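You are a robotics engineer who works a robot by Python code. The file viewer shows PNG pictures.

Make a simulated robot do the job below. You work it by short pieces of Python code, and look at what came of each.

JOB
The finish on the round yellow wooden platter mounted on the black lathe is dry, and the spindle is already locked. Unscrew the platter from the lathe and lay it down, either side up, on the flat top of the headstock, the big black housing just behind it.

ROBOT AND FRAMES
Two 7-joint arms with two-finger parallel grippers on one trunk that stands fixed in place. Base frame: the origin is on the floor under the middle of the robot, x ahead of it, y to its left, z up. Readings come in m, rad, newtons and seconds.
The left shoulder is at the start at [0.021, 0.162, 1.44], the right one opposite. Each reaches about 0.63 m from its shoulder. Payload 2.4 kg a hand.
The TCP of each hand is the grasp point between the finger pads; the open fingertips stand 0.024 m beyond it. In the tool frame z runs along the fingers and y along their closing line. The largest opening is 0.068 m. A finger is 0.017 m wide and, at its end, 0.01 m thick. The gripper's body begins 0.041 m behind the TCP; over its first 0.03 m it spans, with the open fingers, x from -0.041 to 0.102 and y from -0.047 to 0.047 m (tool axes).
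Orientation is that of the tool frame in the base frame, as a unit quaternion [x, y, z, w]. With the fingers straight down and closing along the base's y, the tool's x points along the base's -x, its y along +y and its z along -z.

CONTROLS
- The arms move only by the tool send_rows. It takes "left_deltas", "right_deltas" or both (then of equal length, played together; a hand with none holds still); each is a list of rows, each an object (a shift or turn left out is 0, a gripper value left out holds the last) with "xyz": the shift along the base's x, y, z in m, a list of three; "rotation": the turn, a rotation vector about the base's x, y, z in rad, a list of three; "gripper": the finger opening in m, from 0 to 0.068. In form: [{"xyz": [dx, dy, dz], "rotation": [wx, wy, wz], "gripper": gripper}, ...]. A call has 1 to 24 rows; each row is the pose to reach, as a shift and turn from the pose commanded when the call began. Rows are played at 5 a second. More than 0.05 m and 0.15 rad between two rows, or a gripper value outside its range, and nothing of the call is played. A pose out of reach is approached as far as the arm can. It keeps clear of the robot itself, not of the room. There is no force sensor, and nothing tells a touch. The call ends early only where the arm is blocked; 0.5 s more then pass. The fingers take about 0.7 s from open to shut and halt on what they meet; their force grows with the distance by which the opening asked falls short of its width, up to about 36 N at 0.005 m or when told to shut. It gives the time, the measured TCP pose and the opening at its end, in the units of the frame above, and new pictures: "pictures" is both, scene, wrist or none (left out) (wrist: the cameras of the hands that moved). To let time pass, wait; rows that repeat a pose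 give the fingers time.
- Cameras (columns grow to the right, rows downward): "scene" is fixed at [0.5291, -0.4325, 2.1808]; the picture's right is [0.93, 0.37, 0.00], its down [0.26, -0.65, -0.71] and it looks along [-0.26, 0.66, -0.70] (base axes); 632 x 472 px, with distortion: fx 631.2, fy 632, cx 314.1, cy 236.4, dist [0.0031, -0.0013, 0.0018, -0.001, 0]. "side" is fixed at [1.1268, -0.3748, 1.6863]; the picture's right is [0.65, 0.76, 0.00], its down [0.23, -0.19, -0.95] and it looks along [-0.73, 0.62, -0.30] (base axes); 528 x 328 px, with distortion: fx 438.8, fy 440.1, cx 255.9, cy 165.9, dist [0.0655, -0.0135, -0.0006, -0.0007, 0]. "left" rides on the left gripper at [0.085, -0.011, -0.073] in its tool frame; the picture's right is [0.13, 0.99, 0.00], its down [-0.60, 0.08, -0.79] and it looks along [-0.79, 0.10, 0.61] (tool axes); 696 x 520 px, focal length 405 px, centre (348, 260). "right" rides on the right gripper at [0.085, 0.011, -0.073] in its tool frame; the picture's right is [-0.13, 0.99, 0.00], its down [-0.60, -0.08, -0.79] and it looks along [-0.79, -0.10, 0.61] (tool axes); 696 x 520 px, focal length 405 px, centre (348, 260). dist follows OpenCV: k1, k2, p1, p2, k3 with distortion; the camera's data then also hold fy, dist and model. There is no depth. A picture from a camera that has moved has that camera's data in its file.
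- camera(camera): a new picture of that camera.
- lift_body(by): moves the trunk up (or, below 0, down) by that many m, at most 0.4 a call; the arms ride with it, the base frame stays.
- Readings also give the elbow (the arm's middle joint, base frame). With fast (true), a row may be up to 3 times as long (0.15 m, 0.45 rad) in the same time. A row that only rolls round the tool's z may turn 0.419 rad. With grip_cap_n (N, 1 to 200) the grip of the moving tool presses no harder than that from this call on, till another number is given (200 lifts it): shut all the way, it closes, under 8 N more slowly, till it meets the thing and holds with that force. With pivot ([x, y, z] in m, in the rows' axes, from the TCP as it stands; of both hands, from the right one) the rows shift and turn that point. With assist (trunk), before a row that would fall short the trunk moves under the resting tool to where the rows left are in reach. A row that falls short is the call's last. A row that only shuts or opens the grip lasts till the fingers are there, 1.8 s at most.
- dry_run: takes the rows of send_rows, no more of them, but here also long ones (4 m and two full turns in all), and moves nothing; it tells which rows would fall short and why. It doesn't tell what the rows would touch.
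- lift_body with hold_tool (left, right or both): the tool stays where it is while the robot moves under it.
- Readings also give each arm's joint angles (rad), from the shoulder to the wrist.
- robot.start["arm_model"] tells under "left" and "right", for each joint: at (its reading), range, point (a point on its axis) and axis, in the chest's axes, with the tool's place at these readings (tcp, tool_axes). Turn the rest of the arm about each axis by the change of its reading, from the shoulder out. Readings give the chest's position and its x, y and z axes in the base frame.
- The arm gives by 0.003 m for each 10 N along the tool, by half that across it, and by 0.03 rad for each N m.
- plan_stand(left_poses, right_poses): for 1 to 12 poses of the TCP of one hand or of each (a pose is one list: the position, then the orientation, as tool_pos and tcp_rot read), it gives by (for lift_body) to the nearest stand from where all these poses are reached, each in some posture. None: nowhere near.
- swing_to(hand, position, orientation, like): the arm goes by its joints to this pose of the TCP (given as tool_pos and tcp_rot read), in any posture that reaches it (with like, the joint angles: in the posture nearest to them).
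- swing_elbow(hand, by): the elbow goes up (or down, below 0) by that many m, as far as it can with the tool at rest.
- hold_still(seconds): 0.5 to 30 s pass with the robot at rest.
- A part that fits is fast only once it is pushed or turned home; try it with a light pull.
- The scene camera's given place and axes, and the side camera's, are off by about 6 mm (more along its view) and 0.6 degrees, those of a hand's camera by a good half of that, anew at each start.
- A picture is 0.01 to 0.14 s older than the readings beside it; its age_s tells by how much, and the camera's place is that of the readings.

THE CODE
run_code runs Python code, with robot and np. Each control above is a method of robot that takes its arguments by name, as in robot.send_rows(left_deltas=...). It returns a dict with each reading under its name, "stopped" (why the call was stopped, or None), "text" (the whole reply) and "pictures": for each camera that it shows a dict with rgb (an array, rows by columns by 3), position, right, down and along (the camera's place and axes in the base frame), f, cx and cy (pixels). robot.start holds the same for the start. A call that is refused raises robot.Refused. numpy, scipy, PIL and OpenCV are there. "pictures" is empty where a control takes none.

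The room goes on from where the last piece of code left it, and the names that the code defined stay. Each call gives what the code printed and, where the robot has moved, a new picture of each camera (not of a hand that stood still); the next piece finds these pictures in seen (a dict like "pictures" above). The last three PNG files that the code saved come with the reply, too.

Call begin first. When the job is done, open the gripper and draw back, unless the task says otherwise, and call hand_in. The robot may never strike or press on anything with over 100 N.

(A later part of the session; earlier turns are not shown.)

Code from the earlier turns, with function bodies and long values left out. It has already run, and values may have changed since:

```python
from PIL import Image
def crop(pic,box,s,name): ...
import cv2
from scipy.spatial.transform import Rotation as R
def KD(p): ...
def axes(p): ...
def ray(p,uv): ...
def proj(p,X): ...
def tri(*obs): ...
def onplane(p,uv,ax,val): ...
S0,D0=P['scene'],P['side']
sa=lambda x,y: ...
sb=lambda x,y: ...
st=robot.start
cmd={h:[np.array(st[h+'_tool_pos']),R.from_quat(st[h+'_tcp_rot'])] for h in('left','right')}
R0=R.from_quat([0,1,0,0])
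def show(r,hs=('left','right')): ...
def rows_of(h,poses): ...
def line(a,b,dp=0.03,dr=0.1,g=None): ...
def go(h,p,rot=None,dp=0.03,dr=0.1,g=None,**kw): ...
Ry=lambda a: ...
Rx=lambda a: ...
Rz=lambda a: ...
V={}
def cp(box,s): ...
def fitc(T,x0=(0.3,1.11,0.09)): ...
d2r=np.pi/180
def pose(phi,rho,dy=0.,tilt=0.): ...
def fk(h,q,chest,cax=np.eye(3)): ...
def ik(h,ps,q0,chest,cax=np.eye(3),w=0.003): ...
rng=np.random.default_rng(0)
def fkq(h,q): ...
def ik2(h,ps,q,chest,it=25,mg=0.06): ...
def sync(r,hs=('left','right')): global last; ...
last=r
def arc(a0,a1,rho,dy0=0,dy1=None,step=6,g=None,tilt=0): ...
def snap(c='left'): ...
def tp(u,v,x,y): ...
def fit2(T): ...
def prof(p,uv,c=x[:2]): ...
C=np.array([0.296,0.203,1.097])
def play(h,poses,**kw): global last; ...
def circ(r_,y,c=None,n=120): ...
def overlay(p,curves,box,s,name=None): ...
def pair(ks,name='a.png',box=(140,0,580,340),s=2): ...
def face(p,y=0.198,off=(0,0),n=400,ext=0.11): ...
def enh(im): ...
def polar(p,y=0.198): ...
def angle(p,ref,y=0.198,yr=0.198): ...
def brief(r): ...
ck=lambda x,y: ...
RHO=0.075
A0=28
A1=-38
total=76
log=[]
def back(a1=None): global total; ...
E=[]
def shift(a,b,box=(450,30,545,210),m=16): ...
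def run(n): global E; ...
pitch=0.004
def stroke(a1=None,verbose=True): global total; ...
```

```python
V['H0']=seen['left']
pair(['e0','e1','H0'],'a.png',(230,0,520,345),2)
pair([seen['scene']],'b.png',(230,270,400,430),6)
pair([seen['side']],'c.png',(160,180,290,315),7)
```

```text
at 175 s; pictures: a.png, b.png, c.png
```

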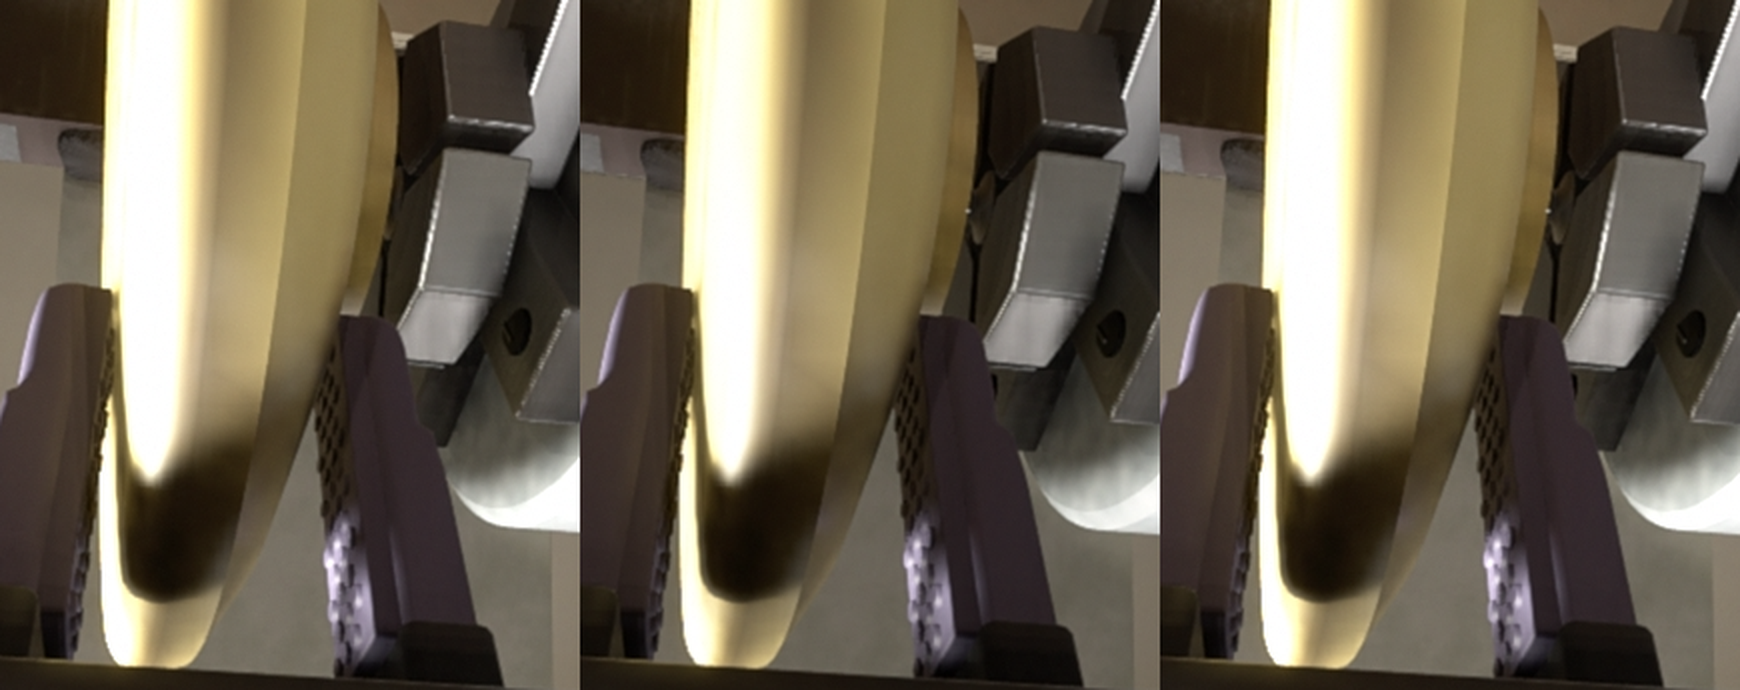

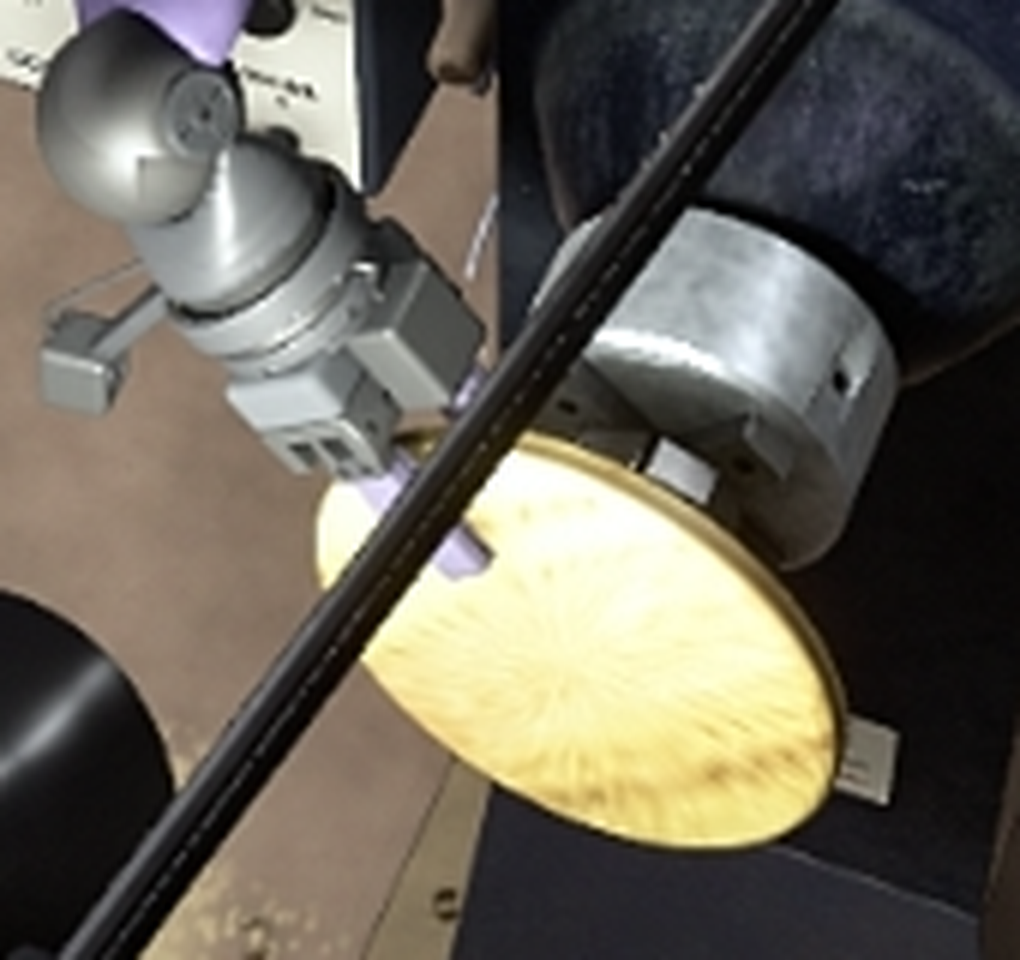

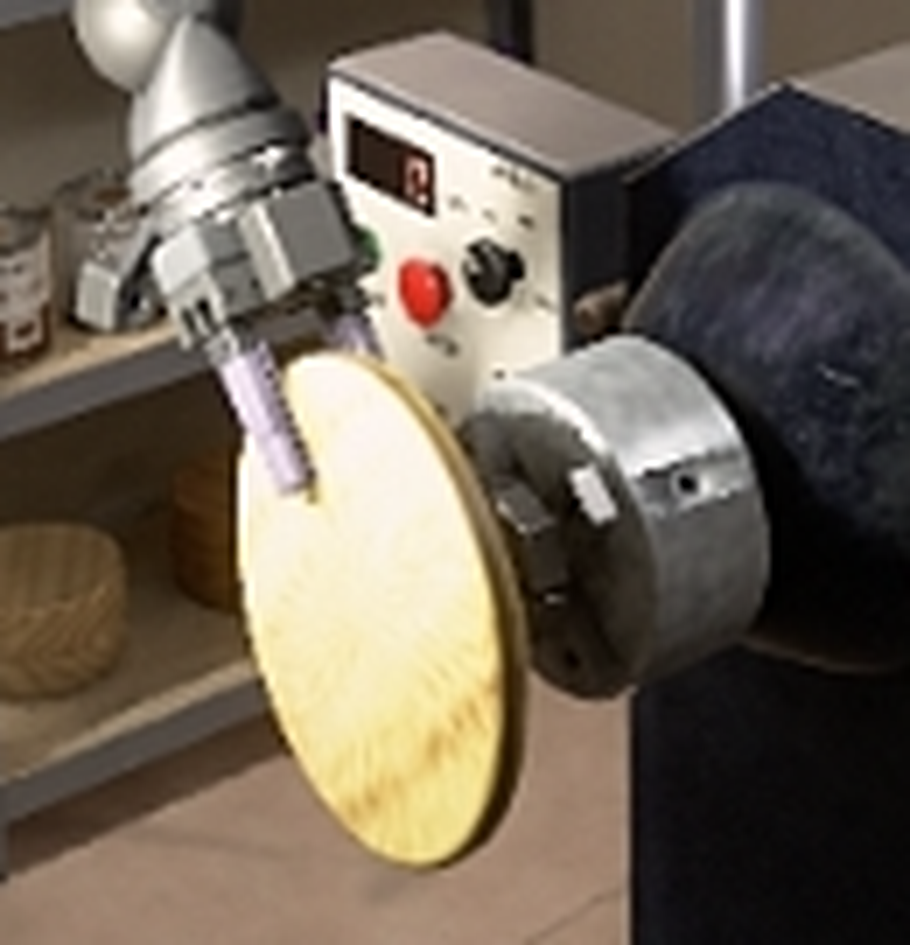

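```python
V['L0']=st['pictures']['left']
def corr(p):
    # correct the left camera's mount error
    A=axes(p)  # rows right,down,along in base
    Ac=np.array([[0.1288,0.9917,0.0],[-0.6042,0.0786,-0.793],[-0.7863,0.102,0.6093]])
    Rt=R.from_matrix(A.T@Ac).as_matrix()
    dR=R.from_rotvec(Rt[:,1]*-0.0103).as_matrix()
    q=dict(p);q['position']=np.array(p['position'])+Rt[:,1]*0.003
    for k in('right','down','along'):q[k]=dR@np.array(p[k])
    return q
sift=cv2.SIFT_create()
def feats(p,box):
    im=cv2.resize(cv2.cvtColor(p['rgb'],cv2.COLOR_RGB2GRAY),None,fx=2,fy=2,interpolation=cv2.INTER_CUBIC);m=np.zeros_like(im);m[2*box[1]:2*box[3],2*box[0]:2*box[2]]=255
    k,d=sift.detectAndCompute(im,m);return np.array([x.pt for x in k])/2-.25,d
a,b=corr(V['L0']),corr(V['L1'])
def topview(p,z,x0=0.1,x1=0.5,y0=0.35,y1=0.8,res=0.0005,off=(0,0)):
    X,Y=np.meshgrid(np.arange(x0,x1,res),np.arange(y1,y0,-res))
    uv=proj(p,np.c_[X.ravel(),Y.ravel(),np.full(X.size,z)])+off
    return cv2.remap(p['rgb'],uv[:,0].reshape(X.shape).astype('f4'),uv[:,1].reshape(X.shape).astype('f4'),cv2.INTER_LINEAR)
for z in np.arange(1.23,1.275,0.003):
    t1,t2=[cv2.cvtColor(topview(p,z,0.30,0.38,0.50,0.58),cv2.COLOR_RGB2GRAY).astype('f4') for p in(a,b)]
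    t1,t2=[t-cv2.GaussianBlur(t,(0,0),8) for t in(t1,t2)]
    c=cv2.matchTemplate(t1,t2[20:-20,20:-20],cv2.TM_CCOEFF_NORMED);j,i=np.unravel_index(c.argmax(),c.shape);print(round(z,3),i-20,j-20,round(float(c.max()),2))
Image.fromarray(np.hstack([topview(p,1.25) for p in(a,b)])).save('a.png')
```

```text
1.23 -3 19 0.93
1.233 -2 16 0.94
1.236 0 13 0.94
1.239 1 10 0.96
1.242 3 7 0.96
1.245 4 4 0.96
1.248 6 1 0.94
1.251 7 -2 0.88
1.254 9 -5 0.8
1.257 11 -9 0.72
1.26 12 -12 0.69
1.263 14 -15 0.65
1.266 16 -19 0.59
1.269 17 -20 0.44
1.272 20 4 0.11
at 175 s; pictures: a.png
```

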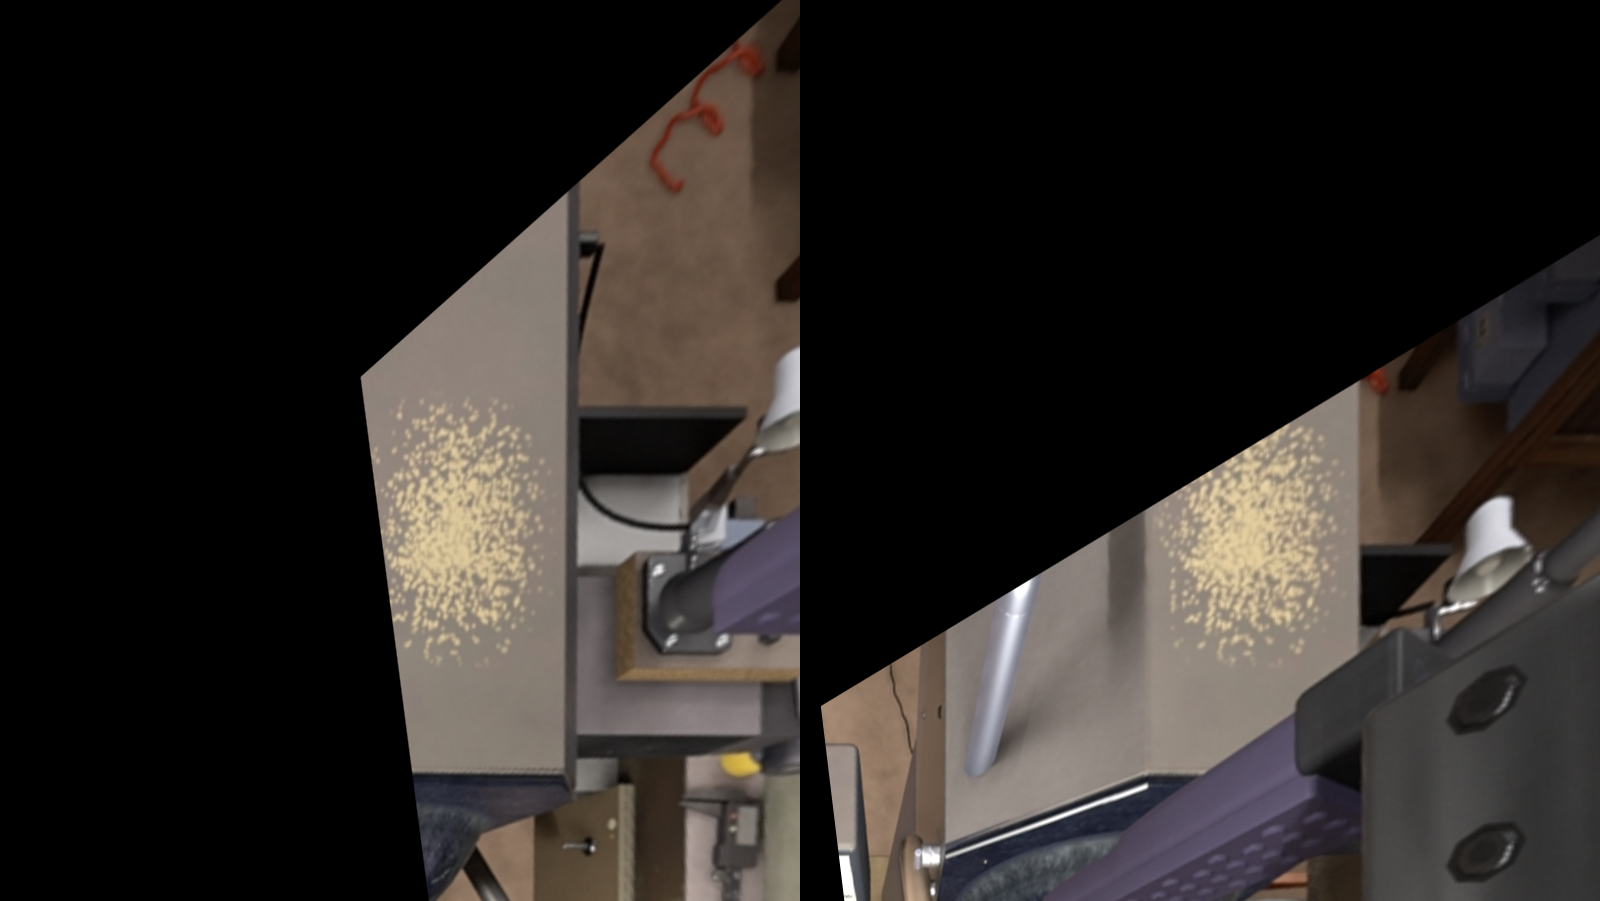

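```python
r=play('left',[pose(-37.5,RHO,-0.0035-0.003*k) for k in range(1,8)]);brief(r)
dy=-0.0245
V['H1']=snap()
r=play('left',arc(-37.5,0,RHO,dy,dy,step=3));brief(r);show(r,['left'])
V['H2']=snap()
pair(['H0','H1','H2'],'a.png',(230,0,560,345),1.7)
```

```text
t 177.3 phi -37.8 rho 0.0764 y 0.1849 err [-0.0011  0.0011  0.0009] rerr [-0.004  0.001 -0.001] gap 0.0287 chest [0.0047, 0.0003, 1.4997]
t 180.2 phi -0.5 rho 0.0762 y 0.1835 err [-0.0007 -0.0003  0.0012] rerr [-0.002 -0.004  0.   ] gap 0.0284 chest [0.0065, 0.0006, 1.4993]
t 180.2 stopped None chest [0.0065, 0.0006, 1.4993]
  left [0.2973, 0.1835, 1.173] err [-0.0007 -0.0003  0.0012] rerr [-0.002 -0.004  0.   ] gap 0.0284 
    q [1.255, 0.942, -1.847, 1.878, 1.197, -1.131, 1.047] elb [0.171, 0.3385, 1.4447]
at 180 s; pictures: scene, left, side, a.png
```

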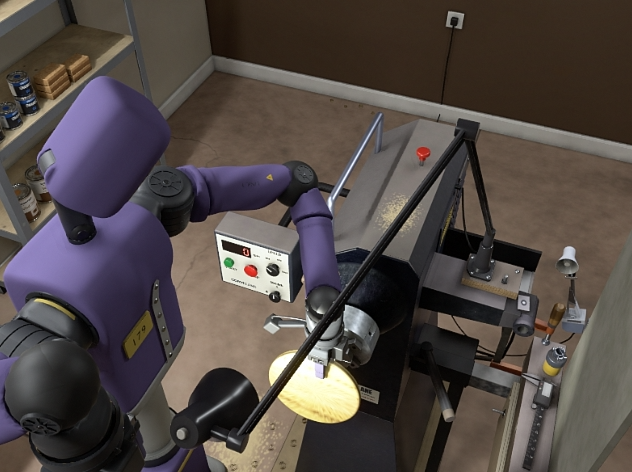

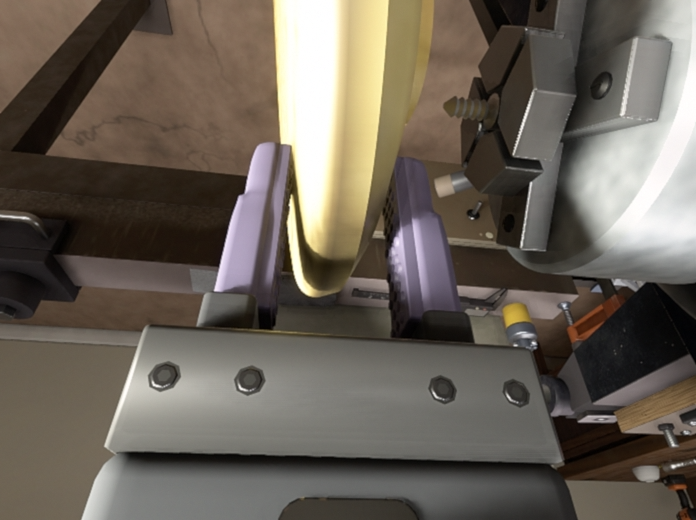

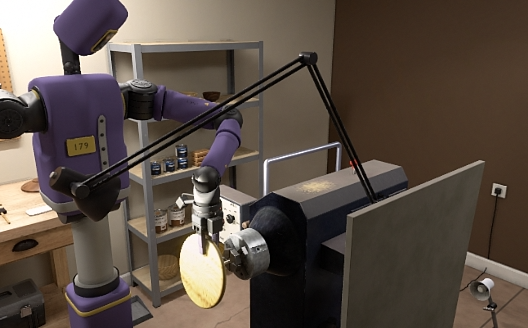

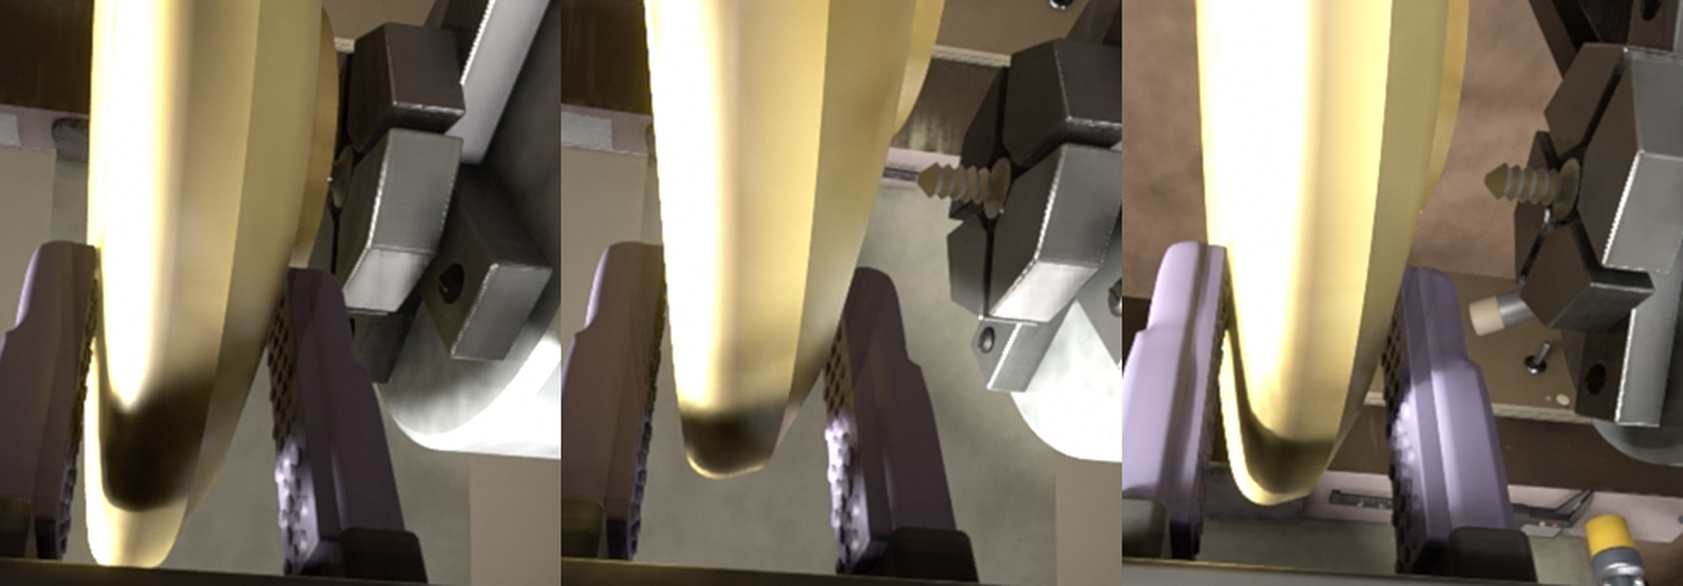

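```python
r=robot.hold_still(seconds=1.5);print(r['left_finger_gap']);V['H3']=snap();last=r
print(shift(V['H2'],V['H3'],(285,255,365,310),6))
def RR(yaw,beta): return Rz(yaw*d2r)*Rx(-beta*d2r)*R0
ch=np.array([0.009,0.002,1.4995])
def sim(ps,q,every=3):
    for i,p in enumerate(ps):
        q,e,pts=ik2('left',p,q,ch,20)
        if i%every==0 or i==len(ps)-1 or e>1e-3:print(i,round(e,4),q.round(2),'elb',pts[3].round(3),'wr',pts[5].round(3),'tcp',pts[7].round(3))
        if e>5e-3:break
    return q
def seg(a,b,n): return [tuple(np.array(a)+(np.array(b)-np.array(a))*k/n) for k in range(1,n+1)]
def toposes(L): return [(np.array(l[:3]),RR(l[3],l[4])) for l in L]
for yaw in(170,-190):
    print('yaw',yaw)
    w0=(*cmd['left'][0],0,0);w1=(0.27,0.22,1.33,0,0);w2=(0.27,0.22,1.35,yaw,0);w3=(0.30,0.33,1.36,yaw,60);w4=(0.316,0.435,1.29,yaw,77)
    sim(toposes(seg(w0,w1,5)+seg(w1,w2,12)+seg(w2,w3,8)+seg(w3,w4,5)),np.array(r['left_joint angles']))
```

```text
0.0284
(0, 0, 1.0)
yaw 170
0 0.0 [ 1.32  1.01 -1.83  1.96  1.26 -1.2   1.02] elb [0.165 0.351 1.458] wr [0.292 0.191 1.369] tcp [0.292 0.191 1.203]
3 0.0 [ 1.55  1.23 -1.72  2.18  1.48 -1.44  0.96] elb [0.129 0.377 1.495] wr [0.276 0.213 1.464] tcp [0.276 0.213 1.298]
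6 0.0002 [ 1.64  1.28 -1.66  2.21  1.58 -1.54  1.43] elb [0.118 0.382 1.505] wr [0.27  0.22  1.499] tcp [0.27  0.22  1.333]
9 0.0002 [ 1.66  1.28 -1.65  2.21  1.6  -1.56  2.17] elb [0.118 0.382 1.507] wr [0.27  0.22  1.504] tcp [0.27  0.22  1.338]
12 0.0002 [ 1.67  1.28 -1.65  2.21  1.61 -1.57  2.91] elb [0.118 0.382 1.508] wr [0.27  0.22  1.509] tcp [0.27  0.22  1.343]
13 0.031 [ 2.27  1.29 -2.26  2.14  1.78 -1.42  2.91] elb [0.101 0.385 1.543] wr [0.275 0.248 1.523] tcp [0.272 0.236 1.358]
yaw -190
0 0.0 [ 1.32  1.01 -1.83  1.96  1.26 -1.2   1.02] elb [0.165 0.351 1.458] wr [0.292 0.191 1.369] tcp [0.292 0.191 1.203]
3 0.0 [ 1.55  1.23 -1.72  2.18  1.48 -1.44  0.96] elb [0.129 0.377 1.495] wr [0.276 0.213 1.464] tcp [0.276 0.213 1.298]
6 0.0002 [ 1.64  1.28 -1.66  2.21  1.58 -1.54  0.39] elb [0.118 0.382 1.505] wr [0.27  0.22  1.499] tcp [0.27  0.22  1.333]
9 0.0002 [ 1.65  1.28 -1.65  2.21  1.59 -1.56 -0.44] elb [0.118 0.382 1.507] wr [0.27  0.22  1.504] tcp [0.27  0.22  1.338]
12 0.0002 [ 1.66  1.28 -1.64  2.21  1.61 -1.57 -1.27] elb [0.118 0.382 1.508] wr [0.27  0.22  1.509] tcp [0.27  0.22  1.343]
15 0.0002 [ 1.67  1.28 -1.62  2.21  1.62 -1.59 -2.1 ] elb [0.118 0.382 1.509] wr [0.27  0.22  1.514] tcp [0.27  0.22  1.348]
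18 0.0 [ 1.7   1.22 -1.66  2.23  1.45 -1.76 -2.33] elb [0.129 0.377 1.512] wr [0.27  0.205 1.513] tcp [0.277 0.247 1.353]
21 0.0 [ 1.86  1.14 -1.97  2.23  1.18 -1.9  -2.28] elb [0.144 0.367 1.527] wr [0.271 0.189 1.488] tcp [0.289 0.289 1.356]
24 0.0 [ 2.04  0.98 -2.41  2.18  0.95 -1.94 -2.17] elb [0.165 0.349 1.551] wr [0.275 0.188 1.443] tcp [0.3  0.33 1.36]
27 0.0 [ 1.82  1.05 -2.46  1.97  0.61 -1.87 -2.22] elb [0.159 0.359 1.514] wr [0.283 0.239 1.374] tcp [0.31  0.393 1.318]
29 0.0 [ 1.66  1.02 -2.49  1.75  0.47 -1.76 -2.18] elb [0.163 0.357 1.493] wr [0.288 0.276 1.327] tcp [0.316 0.435 1.29 ]
at 182 s; pictures: scene, side
```

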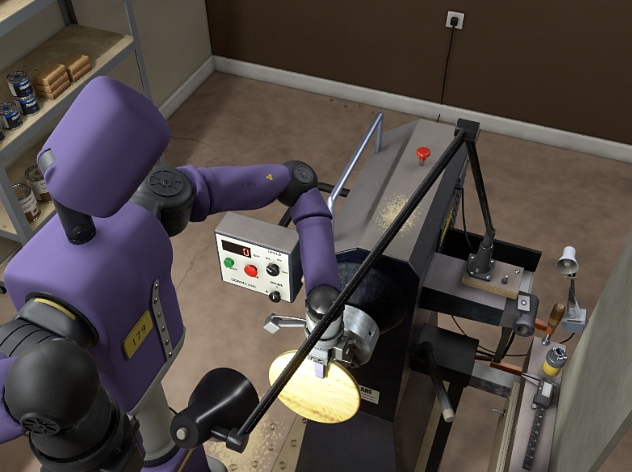

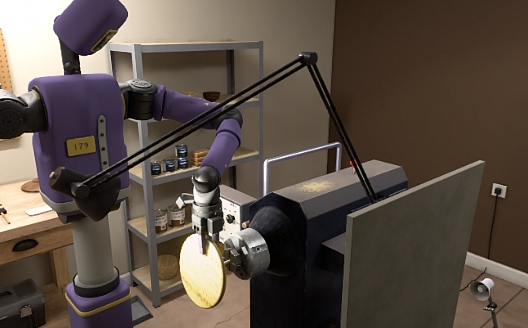

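```python
Sn,Dn=seen['scene'],seen['side']
OFF=np.array([0,-0.008,-0.010])
print('rail near',tri((Sn,(331,203)),(Dn,sb(680,425))),'far',tri((Sn,(380,114)),(Dn,sb(895,372))))
print('lamp base top',tri((S0,sa(930,400)),(corr(V['L2']),(655,500))),tri((S0,sa(930,400)),(corr(V['L3']),(645,410))))
print('lamp base',tri((corr(V['L0']),(477,155)),(corr(V['L3']),(615,365))))
def segd(P,a,b):
    a=np.array(a);b=np.array(b);t=np.clip((P-a)@(b-a)/((b-a)@(b-a)),0,1);return np.linalg.norm(P-a-t[:,None]*(b-a),axis=1)
def boxd(P,lo_,hi_): 
    d=np.maximum(np.array(lo_)-P,P-np.array(hi_));return np.linalg.norm(np.maximum(d,0),axis=1)+np.minimum(d.max(1),0)
def obst(P):
    rr=np.hypot(P[:,0]-0.298,P[:,2]-1.097)
    rad=np.interp(P[:,1],[0.22,0.245,0.275,0.335,0.414],[0.005,0.06,0.064,0.064,0.13])
    return dict(lamp1=segd(P,(0.449,0.354,1.621),(0.279,-0.105,1.375))-0.018,lamp2=segd(P,(0.449,0.354,1.621),(0.49,0.55,1.22))-0.02,
      shade=np.linalg.norm(P-[0.25,-0.04,1.34],axis=1)-0.095,head=np.minimum(boxd(P,(0.274,0.414,0.5),(0.41,0.9,1.245)),boxd(P,(0.17,0.414,0.5),(0.274,0.9,1.228))),
      rail=np.minimum(segd(P,(0.2,0.44,1.31),(0.2,0.8,1.31)),segd(P,(0.2,0.44,1.31),(0.2,0.44,1.2)))-0.012,
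      chuck=np.where(P[:,1]>0.22,(rr-rad)*0.8,np.hypot(0.22-P[:,1],np.maximum(rr-0.005,0))),knob=np.linalg.norm(P-[0.327,0.71,1.28],axis=1)-0.025,
      torso=boxd(P,(-0.1,-0.14,1.15),(0.125,0.14,1.8)))
PR=[(0.0,0.0),(0.088,0.0),(0.094,0.0025),(0.0954,0.007),(0.094,0.015),(0.08,0.0235),(0.065,0.030),(0.05,0.036),(0.033,0.042),(0.033,0.047)]
def platter_pts(n=36):
    t=np.linspace(0,2*np.pi,n,endpoint=False)
    return np.vstack([np.c_[r_*np.cos(t),np.full(n,h),r_*np.sin(t)] for r_,h in PR])
def inhand(delta,rc=0.063,gap=0.03):
    # platter points in tool frame; face touches front tip at (0,-gap/2,0.024)
    return Rx(delta*d2r).apply(platter_pts()+[0,0,rc])+[0,-gap/2,0.024]
print(inhand(13)[0])
bx=np.array([[x,y,z] for x in(-.041,0,.041) for y in(-.045,0,.045) for z in(-.041,-.07,-.11)])
def clear(p,pts=None,deltas=(0,13)):
    out={}
    groups=[('plat',np.vstack([inhand(d) for d in deltas]),0),('body',bx,0),('cam',np.array([[0.09,-0.011,-0.078],[0.06,0,-0.1]]),0.025),('wrist',np.array([[0,0,-.166]]),0.045)]
    G=[(n,p[1].apply(P)+p[0],r_) for n,P,r_ in groups]
    if pts is not None:G.append(('fore',np.linspace(pts[3],pts[5],6),0.048))
    for n,P,r_ in G:
        for k,v in obst(P).items():out[n+'/'+k]=v.min()-r_
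    return sorted([(round(float(v),3),k) for k,v in out.items()])[:3]
def sim(ps,q,every=2):
    for i,p in enumerate(ps):
        q,e,pts=ik2('left',p,q,ch,20,mg=0.1)
        if i%every==0 or i==len(ps)-1 or e>1e-3:print(i,round(e,4),q.round(2),'wr',pts[5].round(2),clear(p,pts))
        if e>5e-3:break
    return q
yaw=-200
W=[(*cmd['left'][0],0,0),(0.27,0.19,1.33,0,0),(0.25,0.23,1.375,0,0),(0.25,0.23,1.375,yaw,0),(0.275,0.30,1.395,yaw,30),(0.30,0.38,1.38,yaw,58),(0.302,0.43,1.32,yaw,77)]
L=[];
for a,b,n in zip(W[:-1],W[1:],(4,2,8,6,6,4)):L+=seg(a,b,n)
sim(toposes(L),np.array(last['left_joint angles']));
```

```text
rail near (array([0.203 , 0.4624, 1.3192]), [0.0107, 0.0107]) far (array([0.1985, 0.7994, 1.3187]), [0.0143, 0.0143])
lamp base top (array([0.5292, 0.5722, 1.2228]), [0.0294, 0.0294]) (array([0.5277, 0.5777, 1.2343]), [0.0173, 0.0173])
lamp base (array([0.4932, 0.5278, 1.1903]), [0.0056, 0.0056])
[ 0.     -0.0292  0.0854]
0 0.0 [ 1.34  1.01 -1.82  1.99  1.27 -1.22  1.05] wr [0.29 0.19 1.38] [(0.003, 'plat/chuck'), (0.058, 'cam/torso'), (0.077, 'plat/torso')]
2 0.0 [ 1.53  1.13 -1.72  2.19  1.45 -1.42  1.06] wr [0.28 0.19 1.46] [(0.033, 'plat/chuck'), (0.047, 'cam/torso'), (0.049, 'fore/lamp1')]
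4 0.0 [ 1.69  1.27 -1.62  2.27  1.64 -1.6   1.  ] wr [0.26 0.21 1.52] [(0.049, 'cam/torso'), (0.058, 'plat/torso'), (0.061, 'fore/lamp1')]
6 0.0 [ 1.75  1.36 -1.57  2.28  1.71 -1.68  0.49] wr [0.25 0.23 1.54] [(0.055, 'plat/chuck'), (0.078, 'fore/lamp1'), (0.081, 'wrist/lamp1')]
8 0.0 [ 1.73  1.36 -1.56  2.28  1.71 -1.68 -0.38] wr [0.25 0.23 1.54] [(0.041, 'plat/chuck'), (0.072, 'body/lamp1'), (0.078, 'fore/lamp1')]
10 0.0 [ 1.72  1.36 -1.54  2.28  1.71 -1.68 -1.26] wr [0.25 0.23 1.54] [(0.036, 'plat/chuck'), (0.057, 'plat/torso'), (0.078, 'fore/lamp1')]
12 0.0 [ 1.71  1.36 -1.53  2.28  1.71 -1.69 -2.13] wr [0.25 0.23 1.54] [(0.033, 'plat/chuck'), (0.064, 'cam/lamp1'), (0.074, 'body/lamp1')]
14 0.0 [ 1.72  1.36 -1.53  2.29  1.65 -1.74 -2.56] wr [0.25 0.23 1.54] [(0.034, 'plat/chuck'), (0.046, 'cam/lamp1'), (0.078, 'fore/lamp1')]
16 0.0 [ 1.74  1.35 -1.54  2.3   1.51 -1.84 -2.58] wr [0.25 0.22 1.55] [(0.039, 'plat/chuck'), (0.046, 'cam/lamp1'), (0.053, 'plat/head')]
18 0.0 [ 1.9   1.34 -1.73  2.31  1.36 -1.88 -2.6 ] wr [0.25 0.22 1.54] [(0.011, 'plat/head'), (0.025, 'plat/chuck'), (0.035, 'plat/rail')]
20 0.0 [ 2.02  1.35 -1.93  2.31  1.18 -1.89 -2.63] wr [0.25 0.22 1.53] [(-0.0, 'plat/head'), (0.014, 'plat/chuck'), (0.016, 'plat/rail')]
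22 0.0 [ 1.99  1.37 -1.99  2.31  0.96 -1.9  -2.67] wr [0.25 0.23 1.51] [(0.012, 'plat/head'), (0.013, 'plat/rail'), (0.026, 'plat/chuck')]
24 0.0 [ 1.94  1.39 -2.06  2.28  0.72 -1.89 -2.7 ] wr [0.25 0.24 1.48] [(0.026, 'plat/rail'), (0.029, 'plat/head'), (0.041, 'plat/chuck')]
26 0.0 [ 1.86  1.4  -2.16  2.22  0.46 -1.85 -2.66] wr [0.25 0.25 1.44] [(0.029, 'plat/rail'), (0.034, 'plat/lamp2'), (0.036, 'plat/head')]
28 0.0 [ 1.73  1.35 -2.28  2.11  0.23 -1.8  -2.52] wr [0.25 0.27 1.39] [(0.023, 'plat/head'), (0.025, 'plat/rail'), (0.032, 'plat/lamp2')]
29 0.0 [ 1.65  1.31 -2.32  2.02  0.14 -1.79 -2.43] wr [0.25 0.28 1.36] [(0.017, 'plat/head'), (0.025, 'plat/rail'), (0.03, 'plat/chuck')]
at 182 s; pictures: none, as the robot has not moved
```

```python
from scipy.optimize import minimize
def cost(x,beta,qp,xp,ret=False):
    p=(np.array(x[:3]),RR(x[3]*500,beta))
    q,e,pts=ik2('left',p,qp,ch,20,mg=0.13)
    c=clear(p,pts)
    J=-min(c[0][0],0.05)-0.2*min(c[1][0],0.05)+10*max(0,e-4e-4)+2*np.sum((x[:3]-xp[:3])**2)+1.0*(x[3]-xp[3])**2
    return (q,e,c,pts) if ret else J
q=np.array([1.72,1.36,-1.53,2.29,1.7,-1.69,-2.5]);WP=[]
guess={0:(0.25,0.23,1.39),15:(0.26,0.265,1.405),30:(0.275,0.30,1.42),45:(0.29,0.34,1.42),60:(0.30,0.38,1.40),75:(0.305,0.42,1.35)}
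for beta,g in guess.items():
    x0=np.r_[g,-200/500]
    best=(cost(x0,beta,q,x0),x0)
    for sg in(0.02,0.01,0.005):
        for k in range(60):
            x=best[1]+rng.normal(0,sg,4)*[1,1,1,0.7];J=cost(x,beta,q,x0)
            if J<best[0]:best=(J,x)
    x=best[1];q,e,c,pts=cost(x,beta,q,x0,True);WP.append((*x[:3],x[3]*500,beta));print(beta,x[:3].round(3),round(x[3]*500),round(e,4),q.round(2),pts[5].round(3),c)
```

```text
0 [0.235 0.235 1.396] -189 0.0 [ 1.77  1.41 -1.49  2.32  1.79 -1.75 -2.37] [0.235 0.235 1.562] [(0.05, 'plat/chuck'), (0.053, 'cam/lamp1'), (0.085, 'body/torso')]
15 [0.242 0.263 1.397] -193 0.0 [ 2.16  1.36 -1.92  2.36  1.62 -1.82 -2.42] [0.233 0.221 1.557] [(0.051, 'cam/lamp1'), (0.052, 'plat/chuck'), (0.059, 'plat/head')]
30 [0.26  0.298 1.441] -210 0.0002 [ 2.67  1.36 -2.32  2.37  1.46 -1.86 -2.81] [0.218 0.226 1.585] [(0.035, 'cam/lamp1'), (0.037, 'plat/rail'), (0.05, 'plat/head')]
45 [0.29  0.344 1.423] -208 0.0 [ 2.46  1.41 -2.33  2.33  1.01 -1.84 -2.86] [0.235 0.24  1.54 ] [(0.046, 'plat/rail'), (0.048, 'cam/lamp1'), (0.05, 'plat/head')]
60 [0.305 0.437 1.425] -188 0.0001 [ 2.27  1.38 -2.33  2.    0.69 -1.88 -2.82] [0.284 0.295 1.508] [(0.049, 'plat/lamp2'), (0.05, 'cam/lamp2'), (0.051, 'plat/rail')]
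75 [0.285 0.44  1.389] -201 0.0 [ 2.06  1.61 -2.37  2.23  0.12 -1.77 -2.84] [0.226 0.291 1.432] [(0.05, 'plat/lamp2'), (0.051, 'body/rail'), (0.051, 'plat/rail')]
at 182 s; pictures: none, as the robot has not moved
```

```python
yaw=-193
W=[(*cmd['left'][0],0,0),(0.285,0.182,1.29,0,0),(0.24,0.235,1.39,0,0),(0.24,0.235,1.39,yaw,0),(0.248,0.27,1.40,yaw,15),(0.268,0.31,1.42,yaw,30),(0.29,0.365,1.42,yaw,45),(0.30,0.42,1.40,yaw,60),(0.303,0.432,1.35,yaw,75)]
L=[]
for a,b,n in zip(W[:-1],W[1:],(2,3,5,2,2,2,2,2)):L+=seg(a,b,n)
sim(toposes(L),np.array(last['left_joint angles']),1)
from scipy.interpolate import PchipInterpolator
def smooth(Wl,n=24):
    Wl=np.array(Wl,float);d=np.r_[0,np.cumsum(np.linalg.norm(np.diff(Wl*[1,1,1,.002,.003],axis=0),axis=1))];d/=d[-1]
    s=(1-np.cos(np.pi*np.arange(1,n+1)/n))/2
    return toposes(PchipInterpolator(d,Wl)(s))
ps=smooth(W[:3]);t=robot.dry_run(left_deltas=rows_of('left',ps))['text'];print(t)
if t.startswith('every'):
    r=play('left',ps);show(r,['left']);V['H4']=snap();print(shift(V['H2'],V['H4'],(285,255,365,310),10))
```

```text
0 0.0001 [ 1.38  1.03 -1.8   2.03  1.31 -1.27  1.05] wr [0.29 0.18 1.4 ] [(0.011, 'plat/chuck'), (0.058, 'cam/torso'), (0.07, 'fore/lamp1')]
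1 0.0002 [ 1.53  1.09 -1.72  2.15  1.45 -1.42  1.07] wr [0.28 0.18 1.46] [(0.037, 'plat/chuck'), (0.04, 'fore/lamp1'), (0.043, 'wrist/lamp1')]
2 0.0 [ 1.62  1.2  -1.68  2.23  1.55 -1.51  1.03] wr [0.27 0.2  1.49] [(0.048, 'cam/torso'), (0.048, 'plat/chuck'), (0.051, 'fore/lamp1')]
3 0.0 [ 1.71  1.31 -1.62  2.29  1.66 -1.61  0.98] wr [0.25 0.22 1.52] [(0.052, 'cam/torso'), (0.06, 'plat/torso'), (0.064, 'plat/chuck')]
4 0.0 [ 1.8   1.4  -1.55  2.31  1.77 -1.73  0.92] wr [0.24 0.24 1.56] [(0.062, 'plat/chuck'), (0.063, 'cam/torso'), (0.067, 'plat/torso')]
5 0.0002 [ 1.79  1.4  -1.53  2.31  1.77 -1.73  0.25] wr [0.24 0.23 1.56] [(0.059, 'plat/chuck'), (0.091, 'body/lamp1'), (0.091, 'fore/lamp1')]
6 0.0002 [ 1.77  1.4  -1.52  2.31  1.77 -1.73 -0.43] wr [0.24 0.23 1.56] [(0.055, 'plat/chuck'), (0.079, 'body/lamp1'), (0.086, 'plat/shade')]
7 0.0002 [ 1.75  1.4  -1.5   2.31  1.77 -1.74 -1.1 ] wr [0.24 0.23 1.56] [(0.05, 'plat/chuck'), (0.053, 'plat/torso'), (0.091, 'fore/lamp1')]
8 0.0002 [ 1.74  1.4  -1.48  2.31  1.77 -1.74 -1.77] wr [0.24 0.23 1.56] [(0.047, 'plat/chuck'), (0.062, 'plat/torso'), (0.079, 'body/lamp1')]
9 0.0002 [ 1.72  1.4  -1.47  2.31  1.77 -1.74 -2.44] wr [0.24 0.23 1.56] [(0.044, 'plat/chuck'), (0.05, 'cam/lamp1'), (0.089, 'body/torso')]
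10 0.0 [ 1.74  1.39 -1.47  2.31  1.68 -1.83 -2.45] wr [0.24 0.23 1.56] [(0.048, 'plat/chuck'), (0.049, 'cam/lamp1'), (0.087, 'plat/head')]
11 0.0001 [ 2.13  1.37 -1.88  2.32  1.61 -1.84 -2.46] wr [0.24 0.23 1.56] [(0.049, 'cam/lamp1'), (0.049, 'plat/chuck'), (0.053, 'plat/head')]
12 0.0001 [ 2.47  1.31 -2.26  2.29  1.54 -1.82 -2.5 ] wr [0.24 0.23 1.56] [(0.023, 'plat/head'), (0.032, 'plat/rail'), (0.039, 'plat/chuck')]
13 0.0 [ 2.48  1.28 -2.28  2.26  1.43 -1.87 -2.54] wr [0.25 0.23 1.56] [(0.011, 'plat/rail'), (0.023, 'plat/head'), (0.037, 'plat/chuck')]
14 0.0 [ 2.46  1.3  -2.33  2.23  1.26 -1.9  -2.61] wr [0.26 0.24 1.55] [(0.007, 'plat/rail'), (0.031, 'plat/head'), (0.04, 'plat/chuck')]
15 0.0 [ 2.45  1.31 -2.38  2.19  1.08 -1.89 -2.68] wr [0.26 0.25 1.54] [(0.022, 'plat/rail'), (0.047, 'plat/head'), (0.053, 'plat/chuck')]
16 0.0 [ 2.42  1.35 -2.46  2.16  0.87 -1.87 -2.71] wr [0.27 0.26 1.51] [(0.029, 'plat/rail'), (0.046, 'plat/lamp2'), (0.055, 'plat/head')]
17 0.0 [ 2.31  1.39 -2.46  2.12  0.65 -1.84 -2.74] wr [0.27 0.28 1.48] [(0.036, 'plat/rail'), (0.042, 'plat/lamp2'), (0.064, 'plat/head')]
18 0.0001 [ 2.11  1.35 -2.46  2.09  0.48 -1.84 -2.6 ] wr [0.27 0.28 1.44] [(0.03, 'plat/rail'), (0.042, 'plat/lamp2'), (0.055, 'plat/head')]
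19 0.0001 [ 1.91  1.27 -2.45  2.02  0.35 -1.85 -2.45] wr [0.27 0.28 1.39] [(0.023, 'plat/rail'), (0.042, 'plat/lamp2'), (0.043, 'plat/head')]
every row is in reach
t 187.0 stopped None chest [0.0051, 0.0004, 1.5001]
  left [0.2378, 0.2357, 1.3906] err [-0.0022  0.0007  0.0006] rerr [-0.002 -0.002  0.   ] gap 0.0284 
    q [1.773, 1.407, -1.499, 2.32, 1.775, -1.74, 0.934] elb [0.0843, 0.3951, 1.5146]
(-2, 5, 0.59)
at 187 s; pictures: scene, left, side
```

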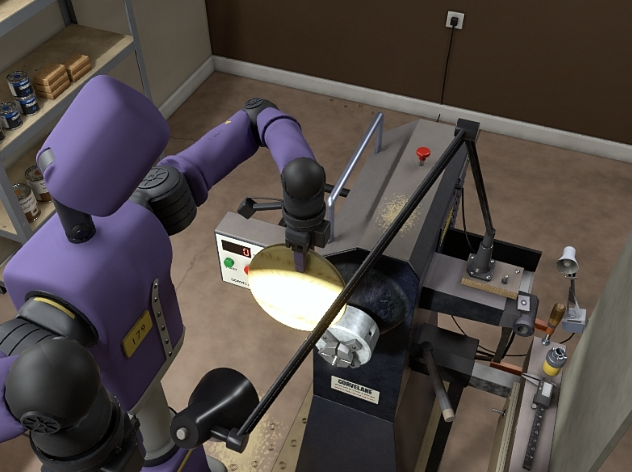

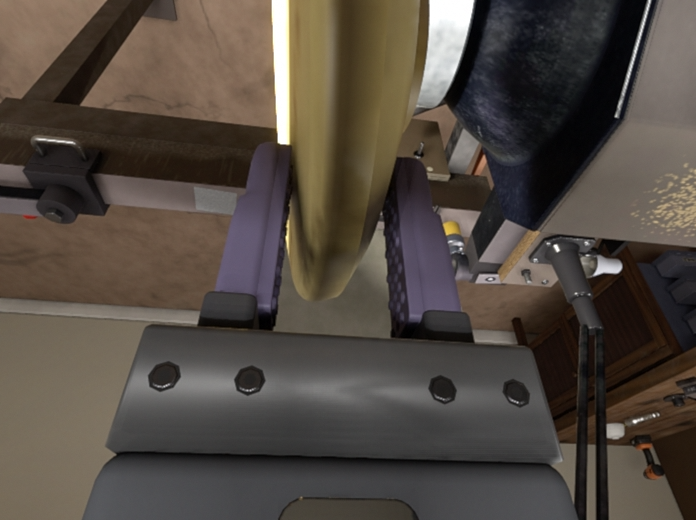

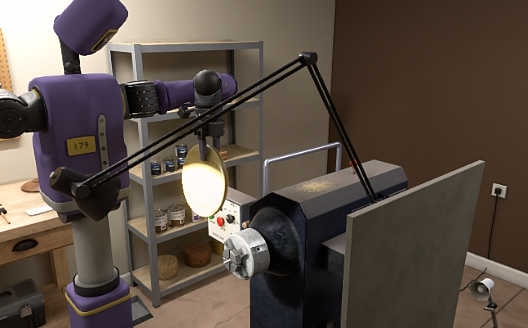

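```python
P0=(0.24,0.235,1.39)
for a,b in((0,-97),(-97,-195)):
    ps=smooth([(*P0,a,0),(*P0,b,0)]);t=robot.dry_run(left_deltas=rows_of('left',ps))['text'];print(t)
    if not t.startswith('every'):break
    r=play('left',ps);show(r,['left'])
    if not r['ok'] or r['left_finger_gap']<0.027:break
V['H5']=snap()
W=[(*P0,-195,0),(0.252,0.265,1.405,-200,15),(0.277,0.30,1.432,-206,30),(0.296,0.35,1.43,-204,45),(0.303,0.41,1.41,-197,60),(0.305,0.432,1.36,-193,75)]
sim(smooth(W,16),np.array(last['left_joint angles']),1)
print(robot.dry_run(left_deltas=rows_of('left',smooth(W)))['text'])
```

```text
every row is in reach
t 191.8 stopped None chest [0.006, 0.0012, 1.4992]
  left [0.2381, 0.2354, 1.3906] err [-0.0019  0.0004  0.0006] rerr [-0.0013  0.0015  0.009 ] gap 0.0286 
    q [1.763, 1.403, -1.485, 2.314, 1.782, -1.745, -0.752] elb [0.0825, 0.3928, 1.5144]
every row is in reach
t 196.8 stopped None chest [0.0058, 0.0016, 1.5005]
  left [0.2393, 0.2356, 1.3906] err [-0.0007  0.0006  0.0006] rerr [-0.0022 -0.0017  0.0091] gap 0.0286 
    q [1.717, 1.401, -1.443, 2.32, 1.772, -1.747, -2.459] elb [0.0825, 0.3928, 1.5144]
0 0.0001 [ 1.71  1.4  -1.45  2.31  1.76 -1.76 -2.48] wr [0.24 0.23 1.56] [(0.044, 'plat/chuck'), (0.048, 'cam/lamp1'), (0.089, 'body/torso')]
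1 0.0002 [ 1.72  1.39 -1.45  2.31  1.73 -1.79 -2.49] wr [0.24 0.23 1.56] [(0.046, 'cam/lamp1'), (0.047, 'plat/chuck'), (0.09, 'body/torso')]
2 0.0 [ 1.73  1.38 -1.45  2.32  1.68 -1.84 -2.51] wr [0.24 0.23 1.56] [(0.043, 'cam/lamp1'), (0.048, 'plat/chuck'), (0.086, 'plat/head')]
3 0.0 [ 1.75  1.37 -1.45  2.32  1.61 -1.89 -2.55] wr [0.24 0.23 1.56] [(0.04, 'cam/lamp1'), (0.055, 'plat/chuck'), (0.065, 'plat/head')]
4 0.0 [ 2.03  1.35 -1.74  2.32  1.55 -1.89 -2.62] wr [0.24 0.22 1.57] [(0.034, 'cam/lamp1'), (0.041, 'plat/head'), (0.051, 'plat/rail')]
5 0.0 [ 2.28  1.33 -1.97  2.3   1.47 -1.88 -2.72] wr [0.24 0.22 1.58] [(0.025, 'cam/lamp1'), (0.038, 'plat/rail'), (0.042, 'plat/head')]
6 0.0 [ 2.36  1.33 -2.1   2.29  1.34 -1.88 -2.77] wr [0.24 0.23 1.57] [(0.026, 'cam/lamp1'), (0.038, 'plat/head'), (0.038, 'plat/rail')]
7 0.0 [ 2.34  1.35 -2.14  2.27  1.16 -1.89 -2.82] wr [0.25 0.24 1.56] [(0.034, 'cam/lamp1'), (0.041, 'plat/rail'), (0.048, 'plat/head')]
8 0.0 [ 2.33  1.39 -2.19  2.26  0.97 -1.89 -2.86] wr [0.25 0.25 1.54] [(0.044, 'plat/lamp2'), (0.047, 'cam/lamp1'), (0.052, 'plat/rail')]
9 0.0 [ 2.29  1.42 -2.25  2.22  0.8  -1.87 -2.87] wr [0.25 0.26 1.52] [(0.031, 'plat/lamp2'), (0.053, 'plat/rail'), (0.068, 'cam/lamp1')]
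10 0.0 [ 2.24  1.43 -2.31  2.17  0.65 -1.86 -2.83] wr [0.26 0.27 1.5 ] [(0.031, 'plat/lamp2'), (0.052, 'plat/rail'), (0.073, 'plat/head')]
11 0.0 [ 2.18  1.41 -2.36  2.14  0.53 -1.85 -2.76] wr [0.26 0.27 1.47] [(0.034, 'plat/lamp2'), (0.048, 'plat/rail'), (0.074, 'plat/head')]
12 0.0 [ 2.11  1.37 -2.41  2.1   0.45 -1.84 -2.66] wr [0.27 0.28 1.45] [(0.037, 'plat/lamp2'), (0.042, 'plat/rail'), (0.067, 'plat/head')]
13 0.0 [ 2.04  1.32 -2.45  2.07  0.4  -1.85 -2.57] wr [0.27 0.28 1.42] [(0.036, 'plat/rail'), (0.039, 'plat/lamp2'), (0.059, 'plat/head')]
14 0.0 [ 1.97  1.29 -2.45  2.04  0.37 -1.86 -2.51] wr [0.27 0.28 1.41] [(0.032, 'plat/rail'), (0.04, 'plat/lamp2'), (0.055, 'plat/head')]
15 0.0001 [ 1.95  1.28 -2.46  2.03  0.36 -1.86 -2.49] wr [0.27 0.28 1.4 ] [(0.03, 'plat/rail'), (0.04, 'plat/lamp2'), (0.053, 'plat/head')]
every row is in reach
at 197 s; pictures: scene, left, side
```

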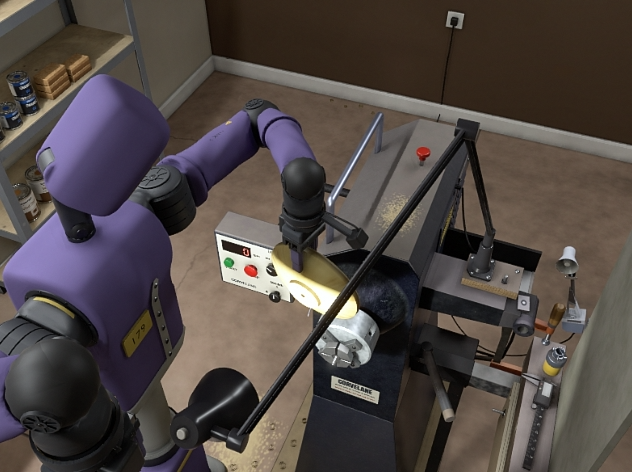

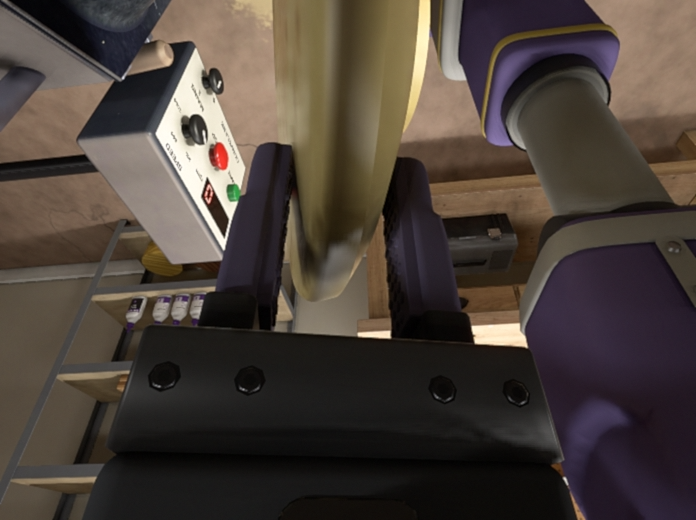

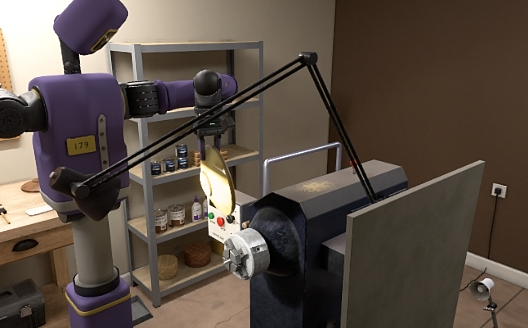

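```python
W[2]=(0.275,0.30,1.428,-206,30)
ps=smooth(W[:3],20);t=robot.dry_run(left_deltas=rows_of('left',ps))['text'];print(t)
if t.startswith('every'):
    r=play('left',ps);show(r,['left']);V['H6']=snap()
print(robot.dry_run(left_deltas=rows_of('left',smooth(W[2:])))['text'])
```

```text
every row is in reach
t 202.0 stopped None chest [0.006, 0.0019, 1.5005]
  left [0.275, 0.301, 1.4282] err [0.     0.001  0.0002] rerr [-0.0059  0.0036  0.0011] gap 0.0285 
    q [1.777, 1.356, -1.428, 2.313, 1.344, -2.021, -2.768] elb [0.0929, 0.3897, 1.5201]
every row is in reach
at 202 s; pictures: scene, left, side
```

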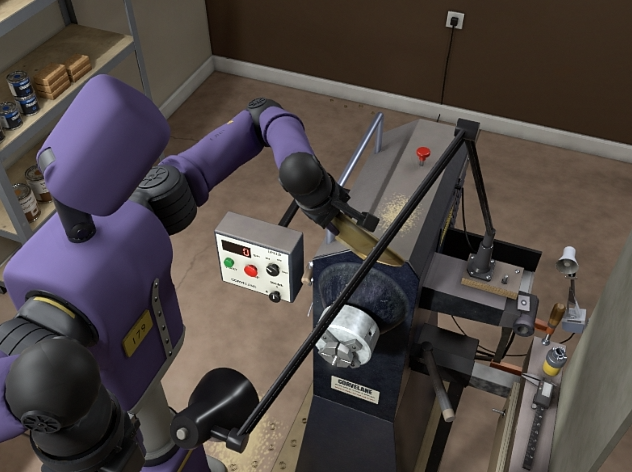

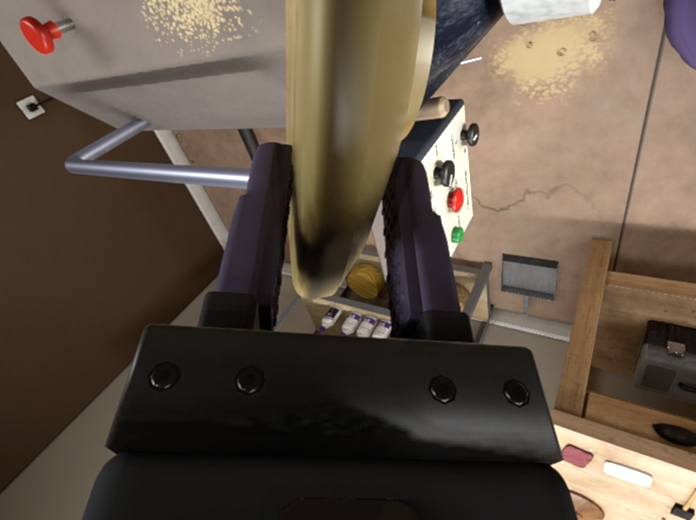

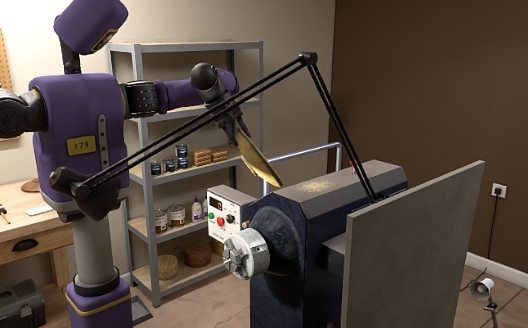

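```python
W2=[W[2],(0.295,0.365,1.425,-204,44),(0.303,0.42,1.395,-198,60)]
sim(smooth(W2,6),np.array(last['left_joint angles']),1)
ps=smooth(W2,22);t=robot.dry_run(left_deltas=rows_of('left',ps))['text'];print(t)
if t.startswith('every'):
    r=play('left',ps);show(r,['left']);V['H7']=snap()
```

```text
0 0.0 [ 2.23  1.36 -1.96  2.29  1.32 -1.91 -2.79] wr [0.24 0.23 1.57] [(0.03, 'cam/lamp1'), (0.033, 'plat/head'), (0.033, 'plat/rail')]
1 0.0 [ 2.23  1.4  -2.    2.27  1.18 -1.9  -2.87] wr [0.24 0.24 1.56] [(0.032, 'plat/rail'), (0.037, 'plat/head'), (0.039, 'cam/lamp1')]
2 0.0045 [ 2.47  1.4  -2.35  2.24  1.01 -1.84 -2.87] wr [0.25 0.26 1.54] [(0.044, 'plat/rail'), (0.048, 'plat/lamp2'), (0.05, 'plat/head')]
3 0.0053 [ 2.36  1.44 -2.35  2.21  0.79 -1.82 -2.87] wr [0.25 0.27 1.52] [(0.031, 'plat/lamp2'), (0.048, 'plat/rail'), (0.058, 'plat/head')]
every row is in reach
t 206.6 stopped None chest [0.0051, 0.0029, 1.5009]
  left [0.3016, 0.4196, 1.3967] err [-0.0014 -0.0004  0.0017] rerr [-0.0075  0.0059 -0.0033] gap 0.0285 
    q [1.543, 1.497, -1.625, 2.169, 0.527, -1.84, -2.894] elb [0.0662, 0.397, 1.4971]
at 207 s; pictures: scene, left, side
```

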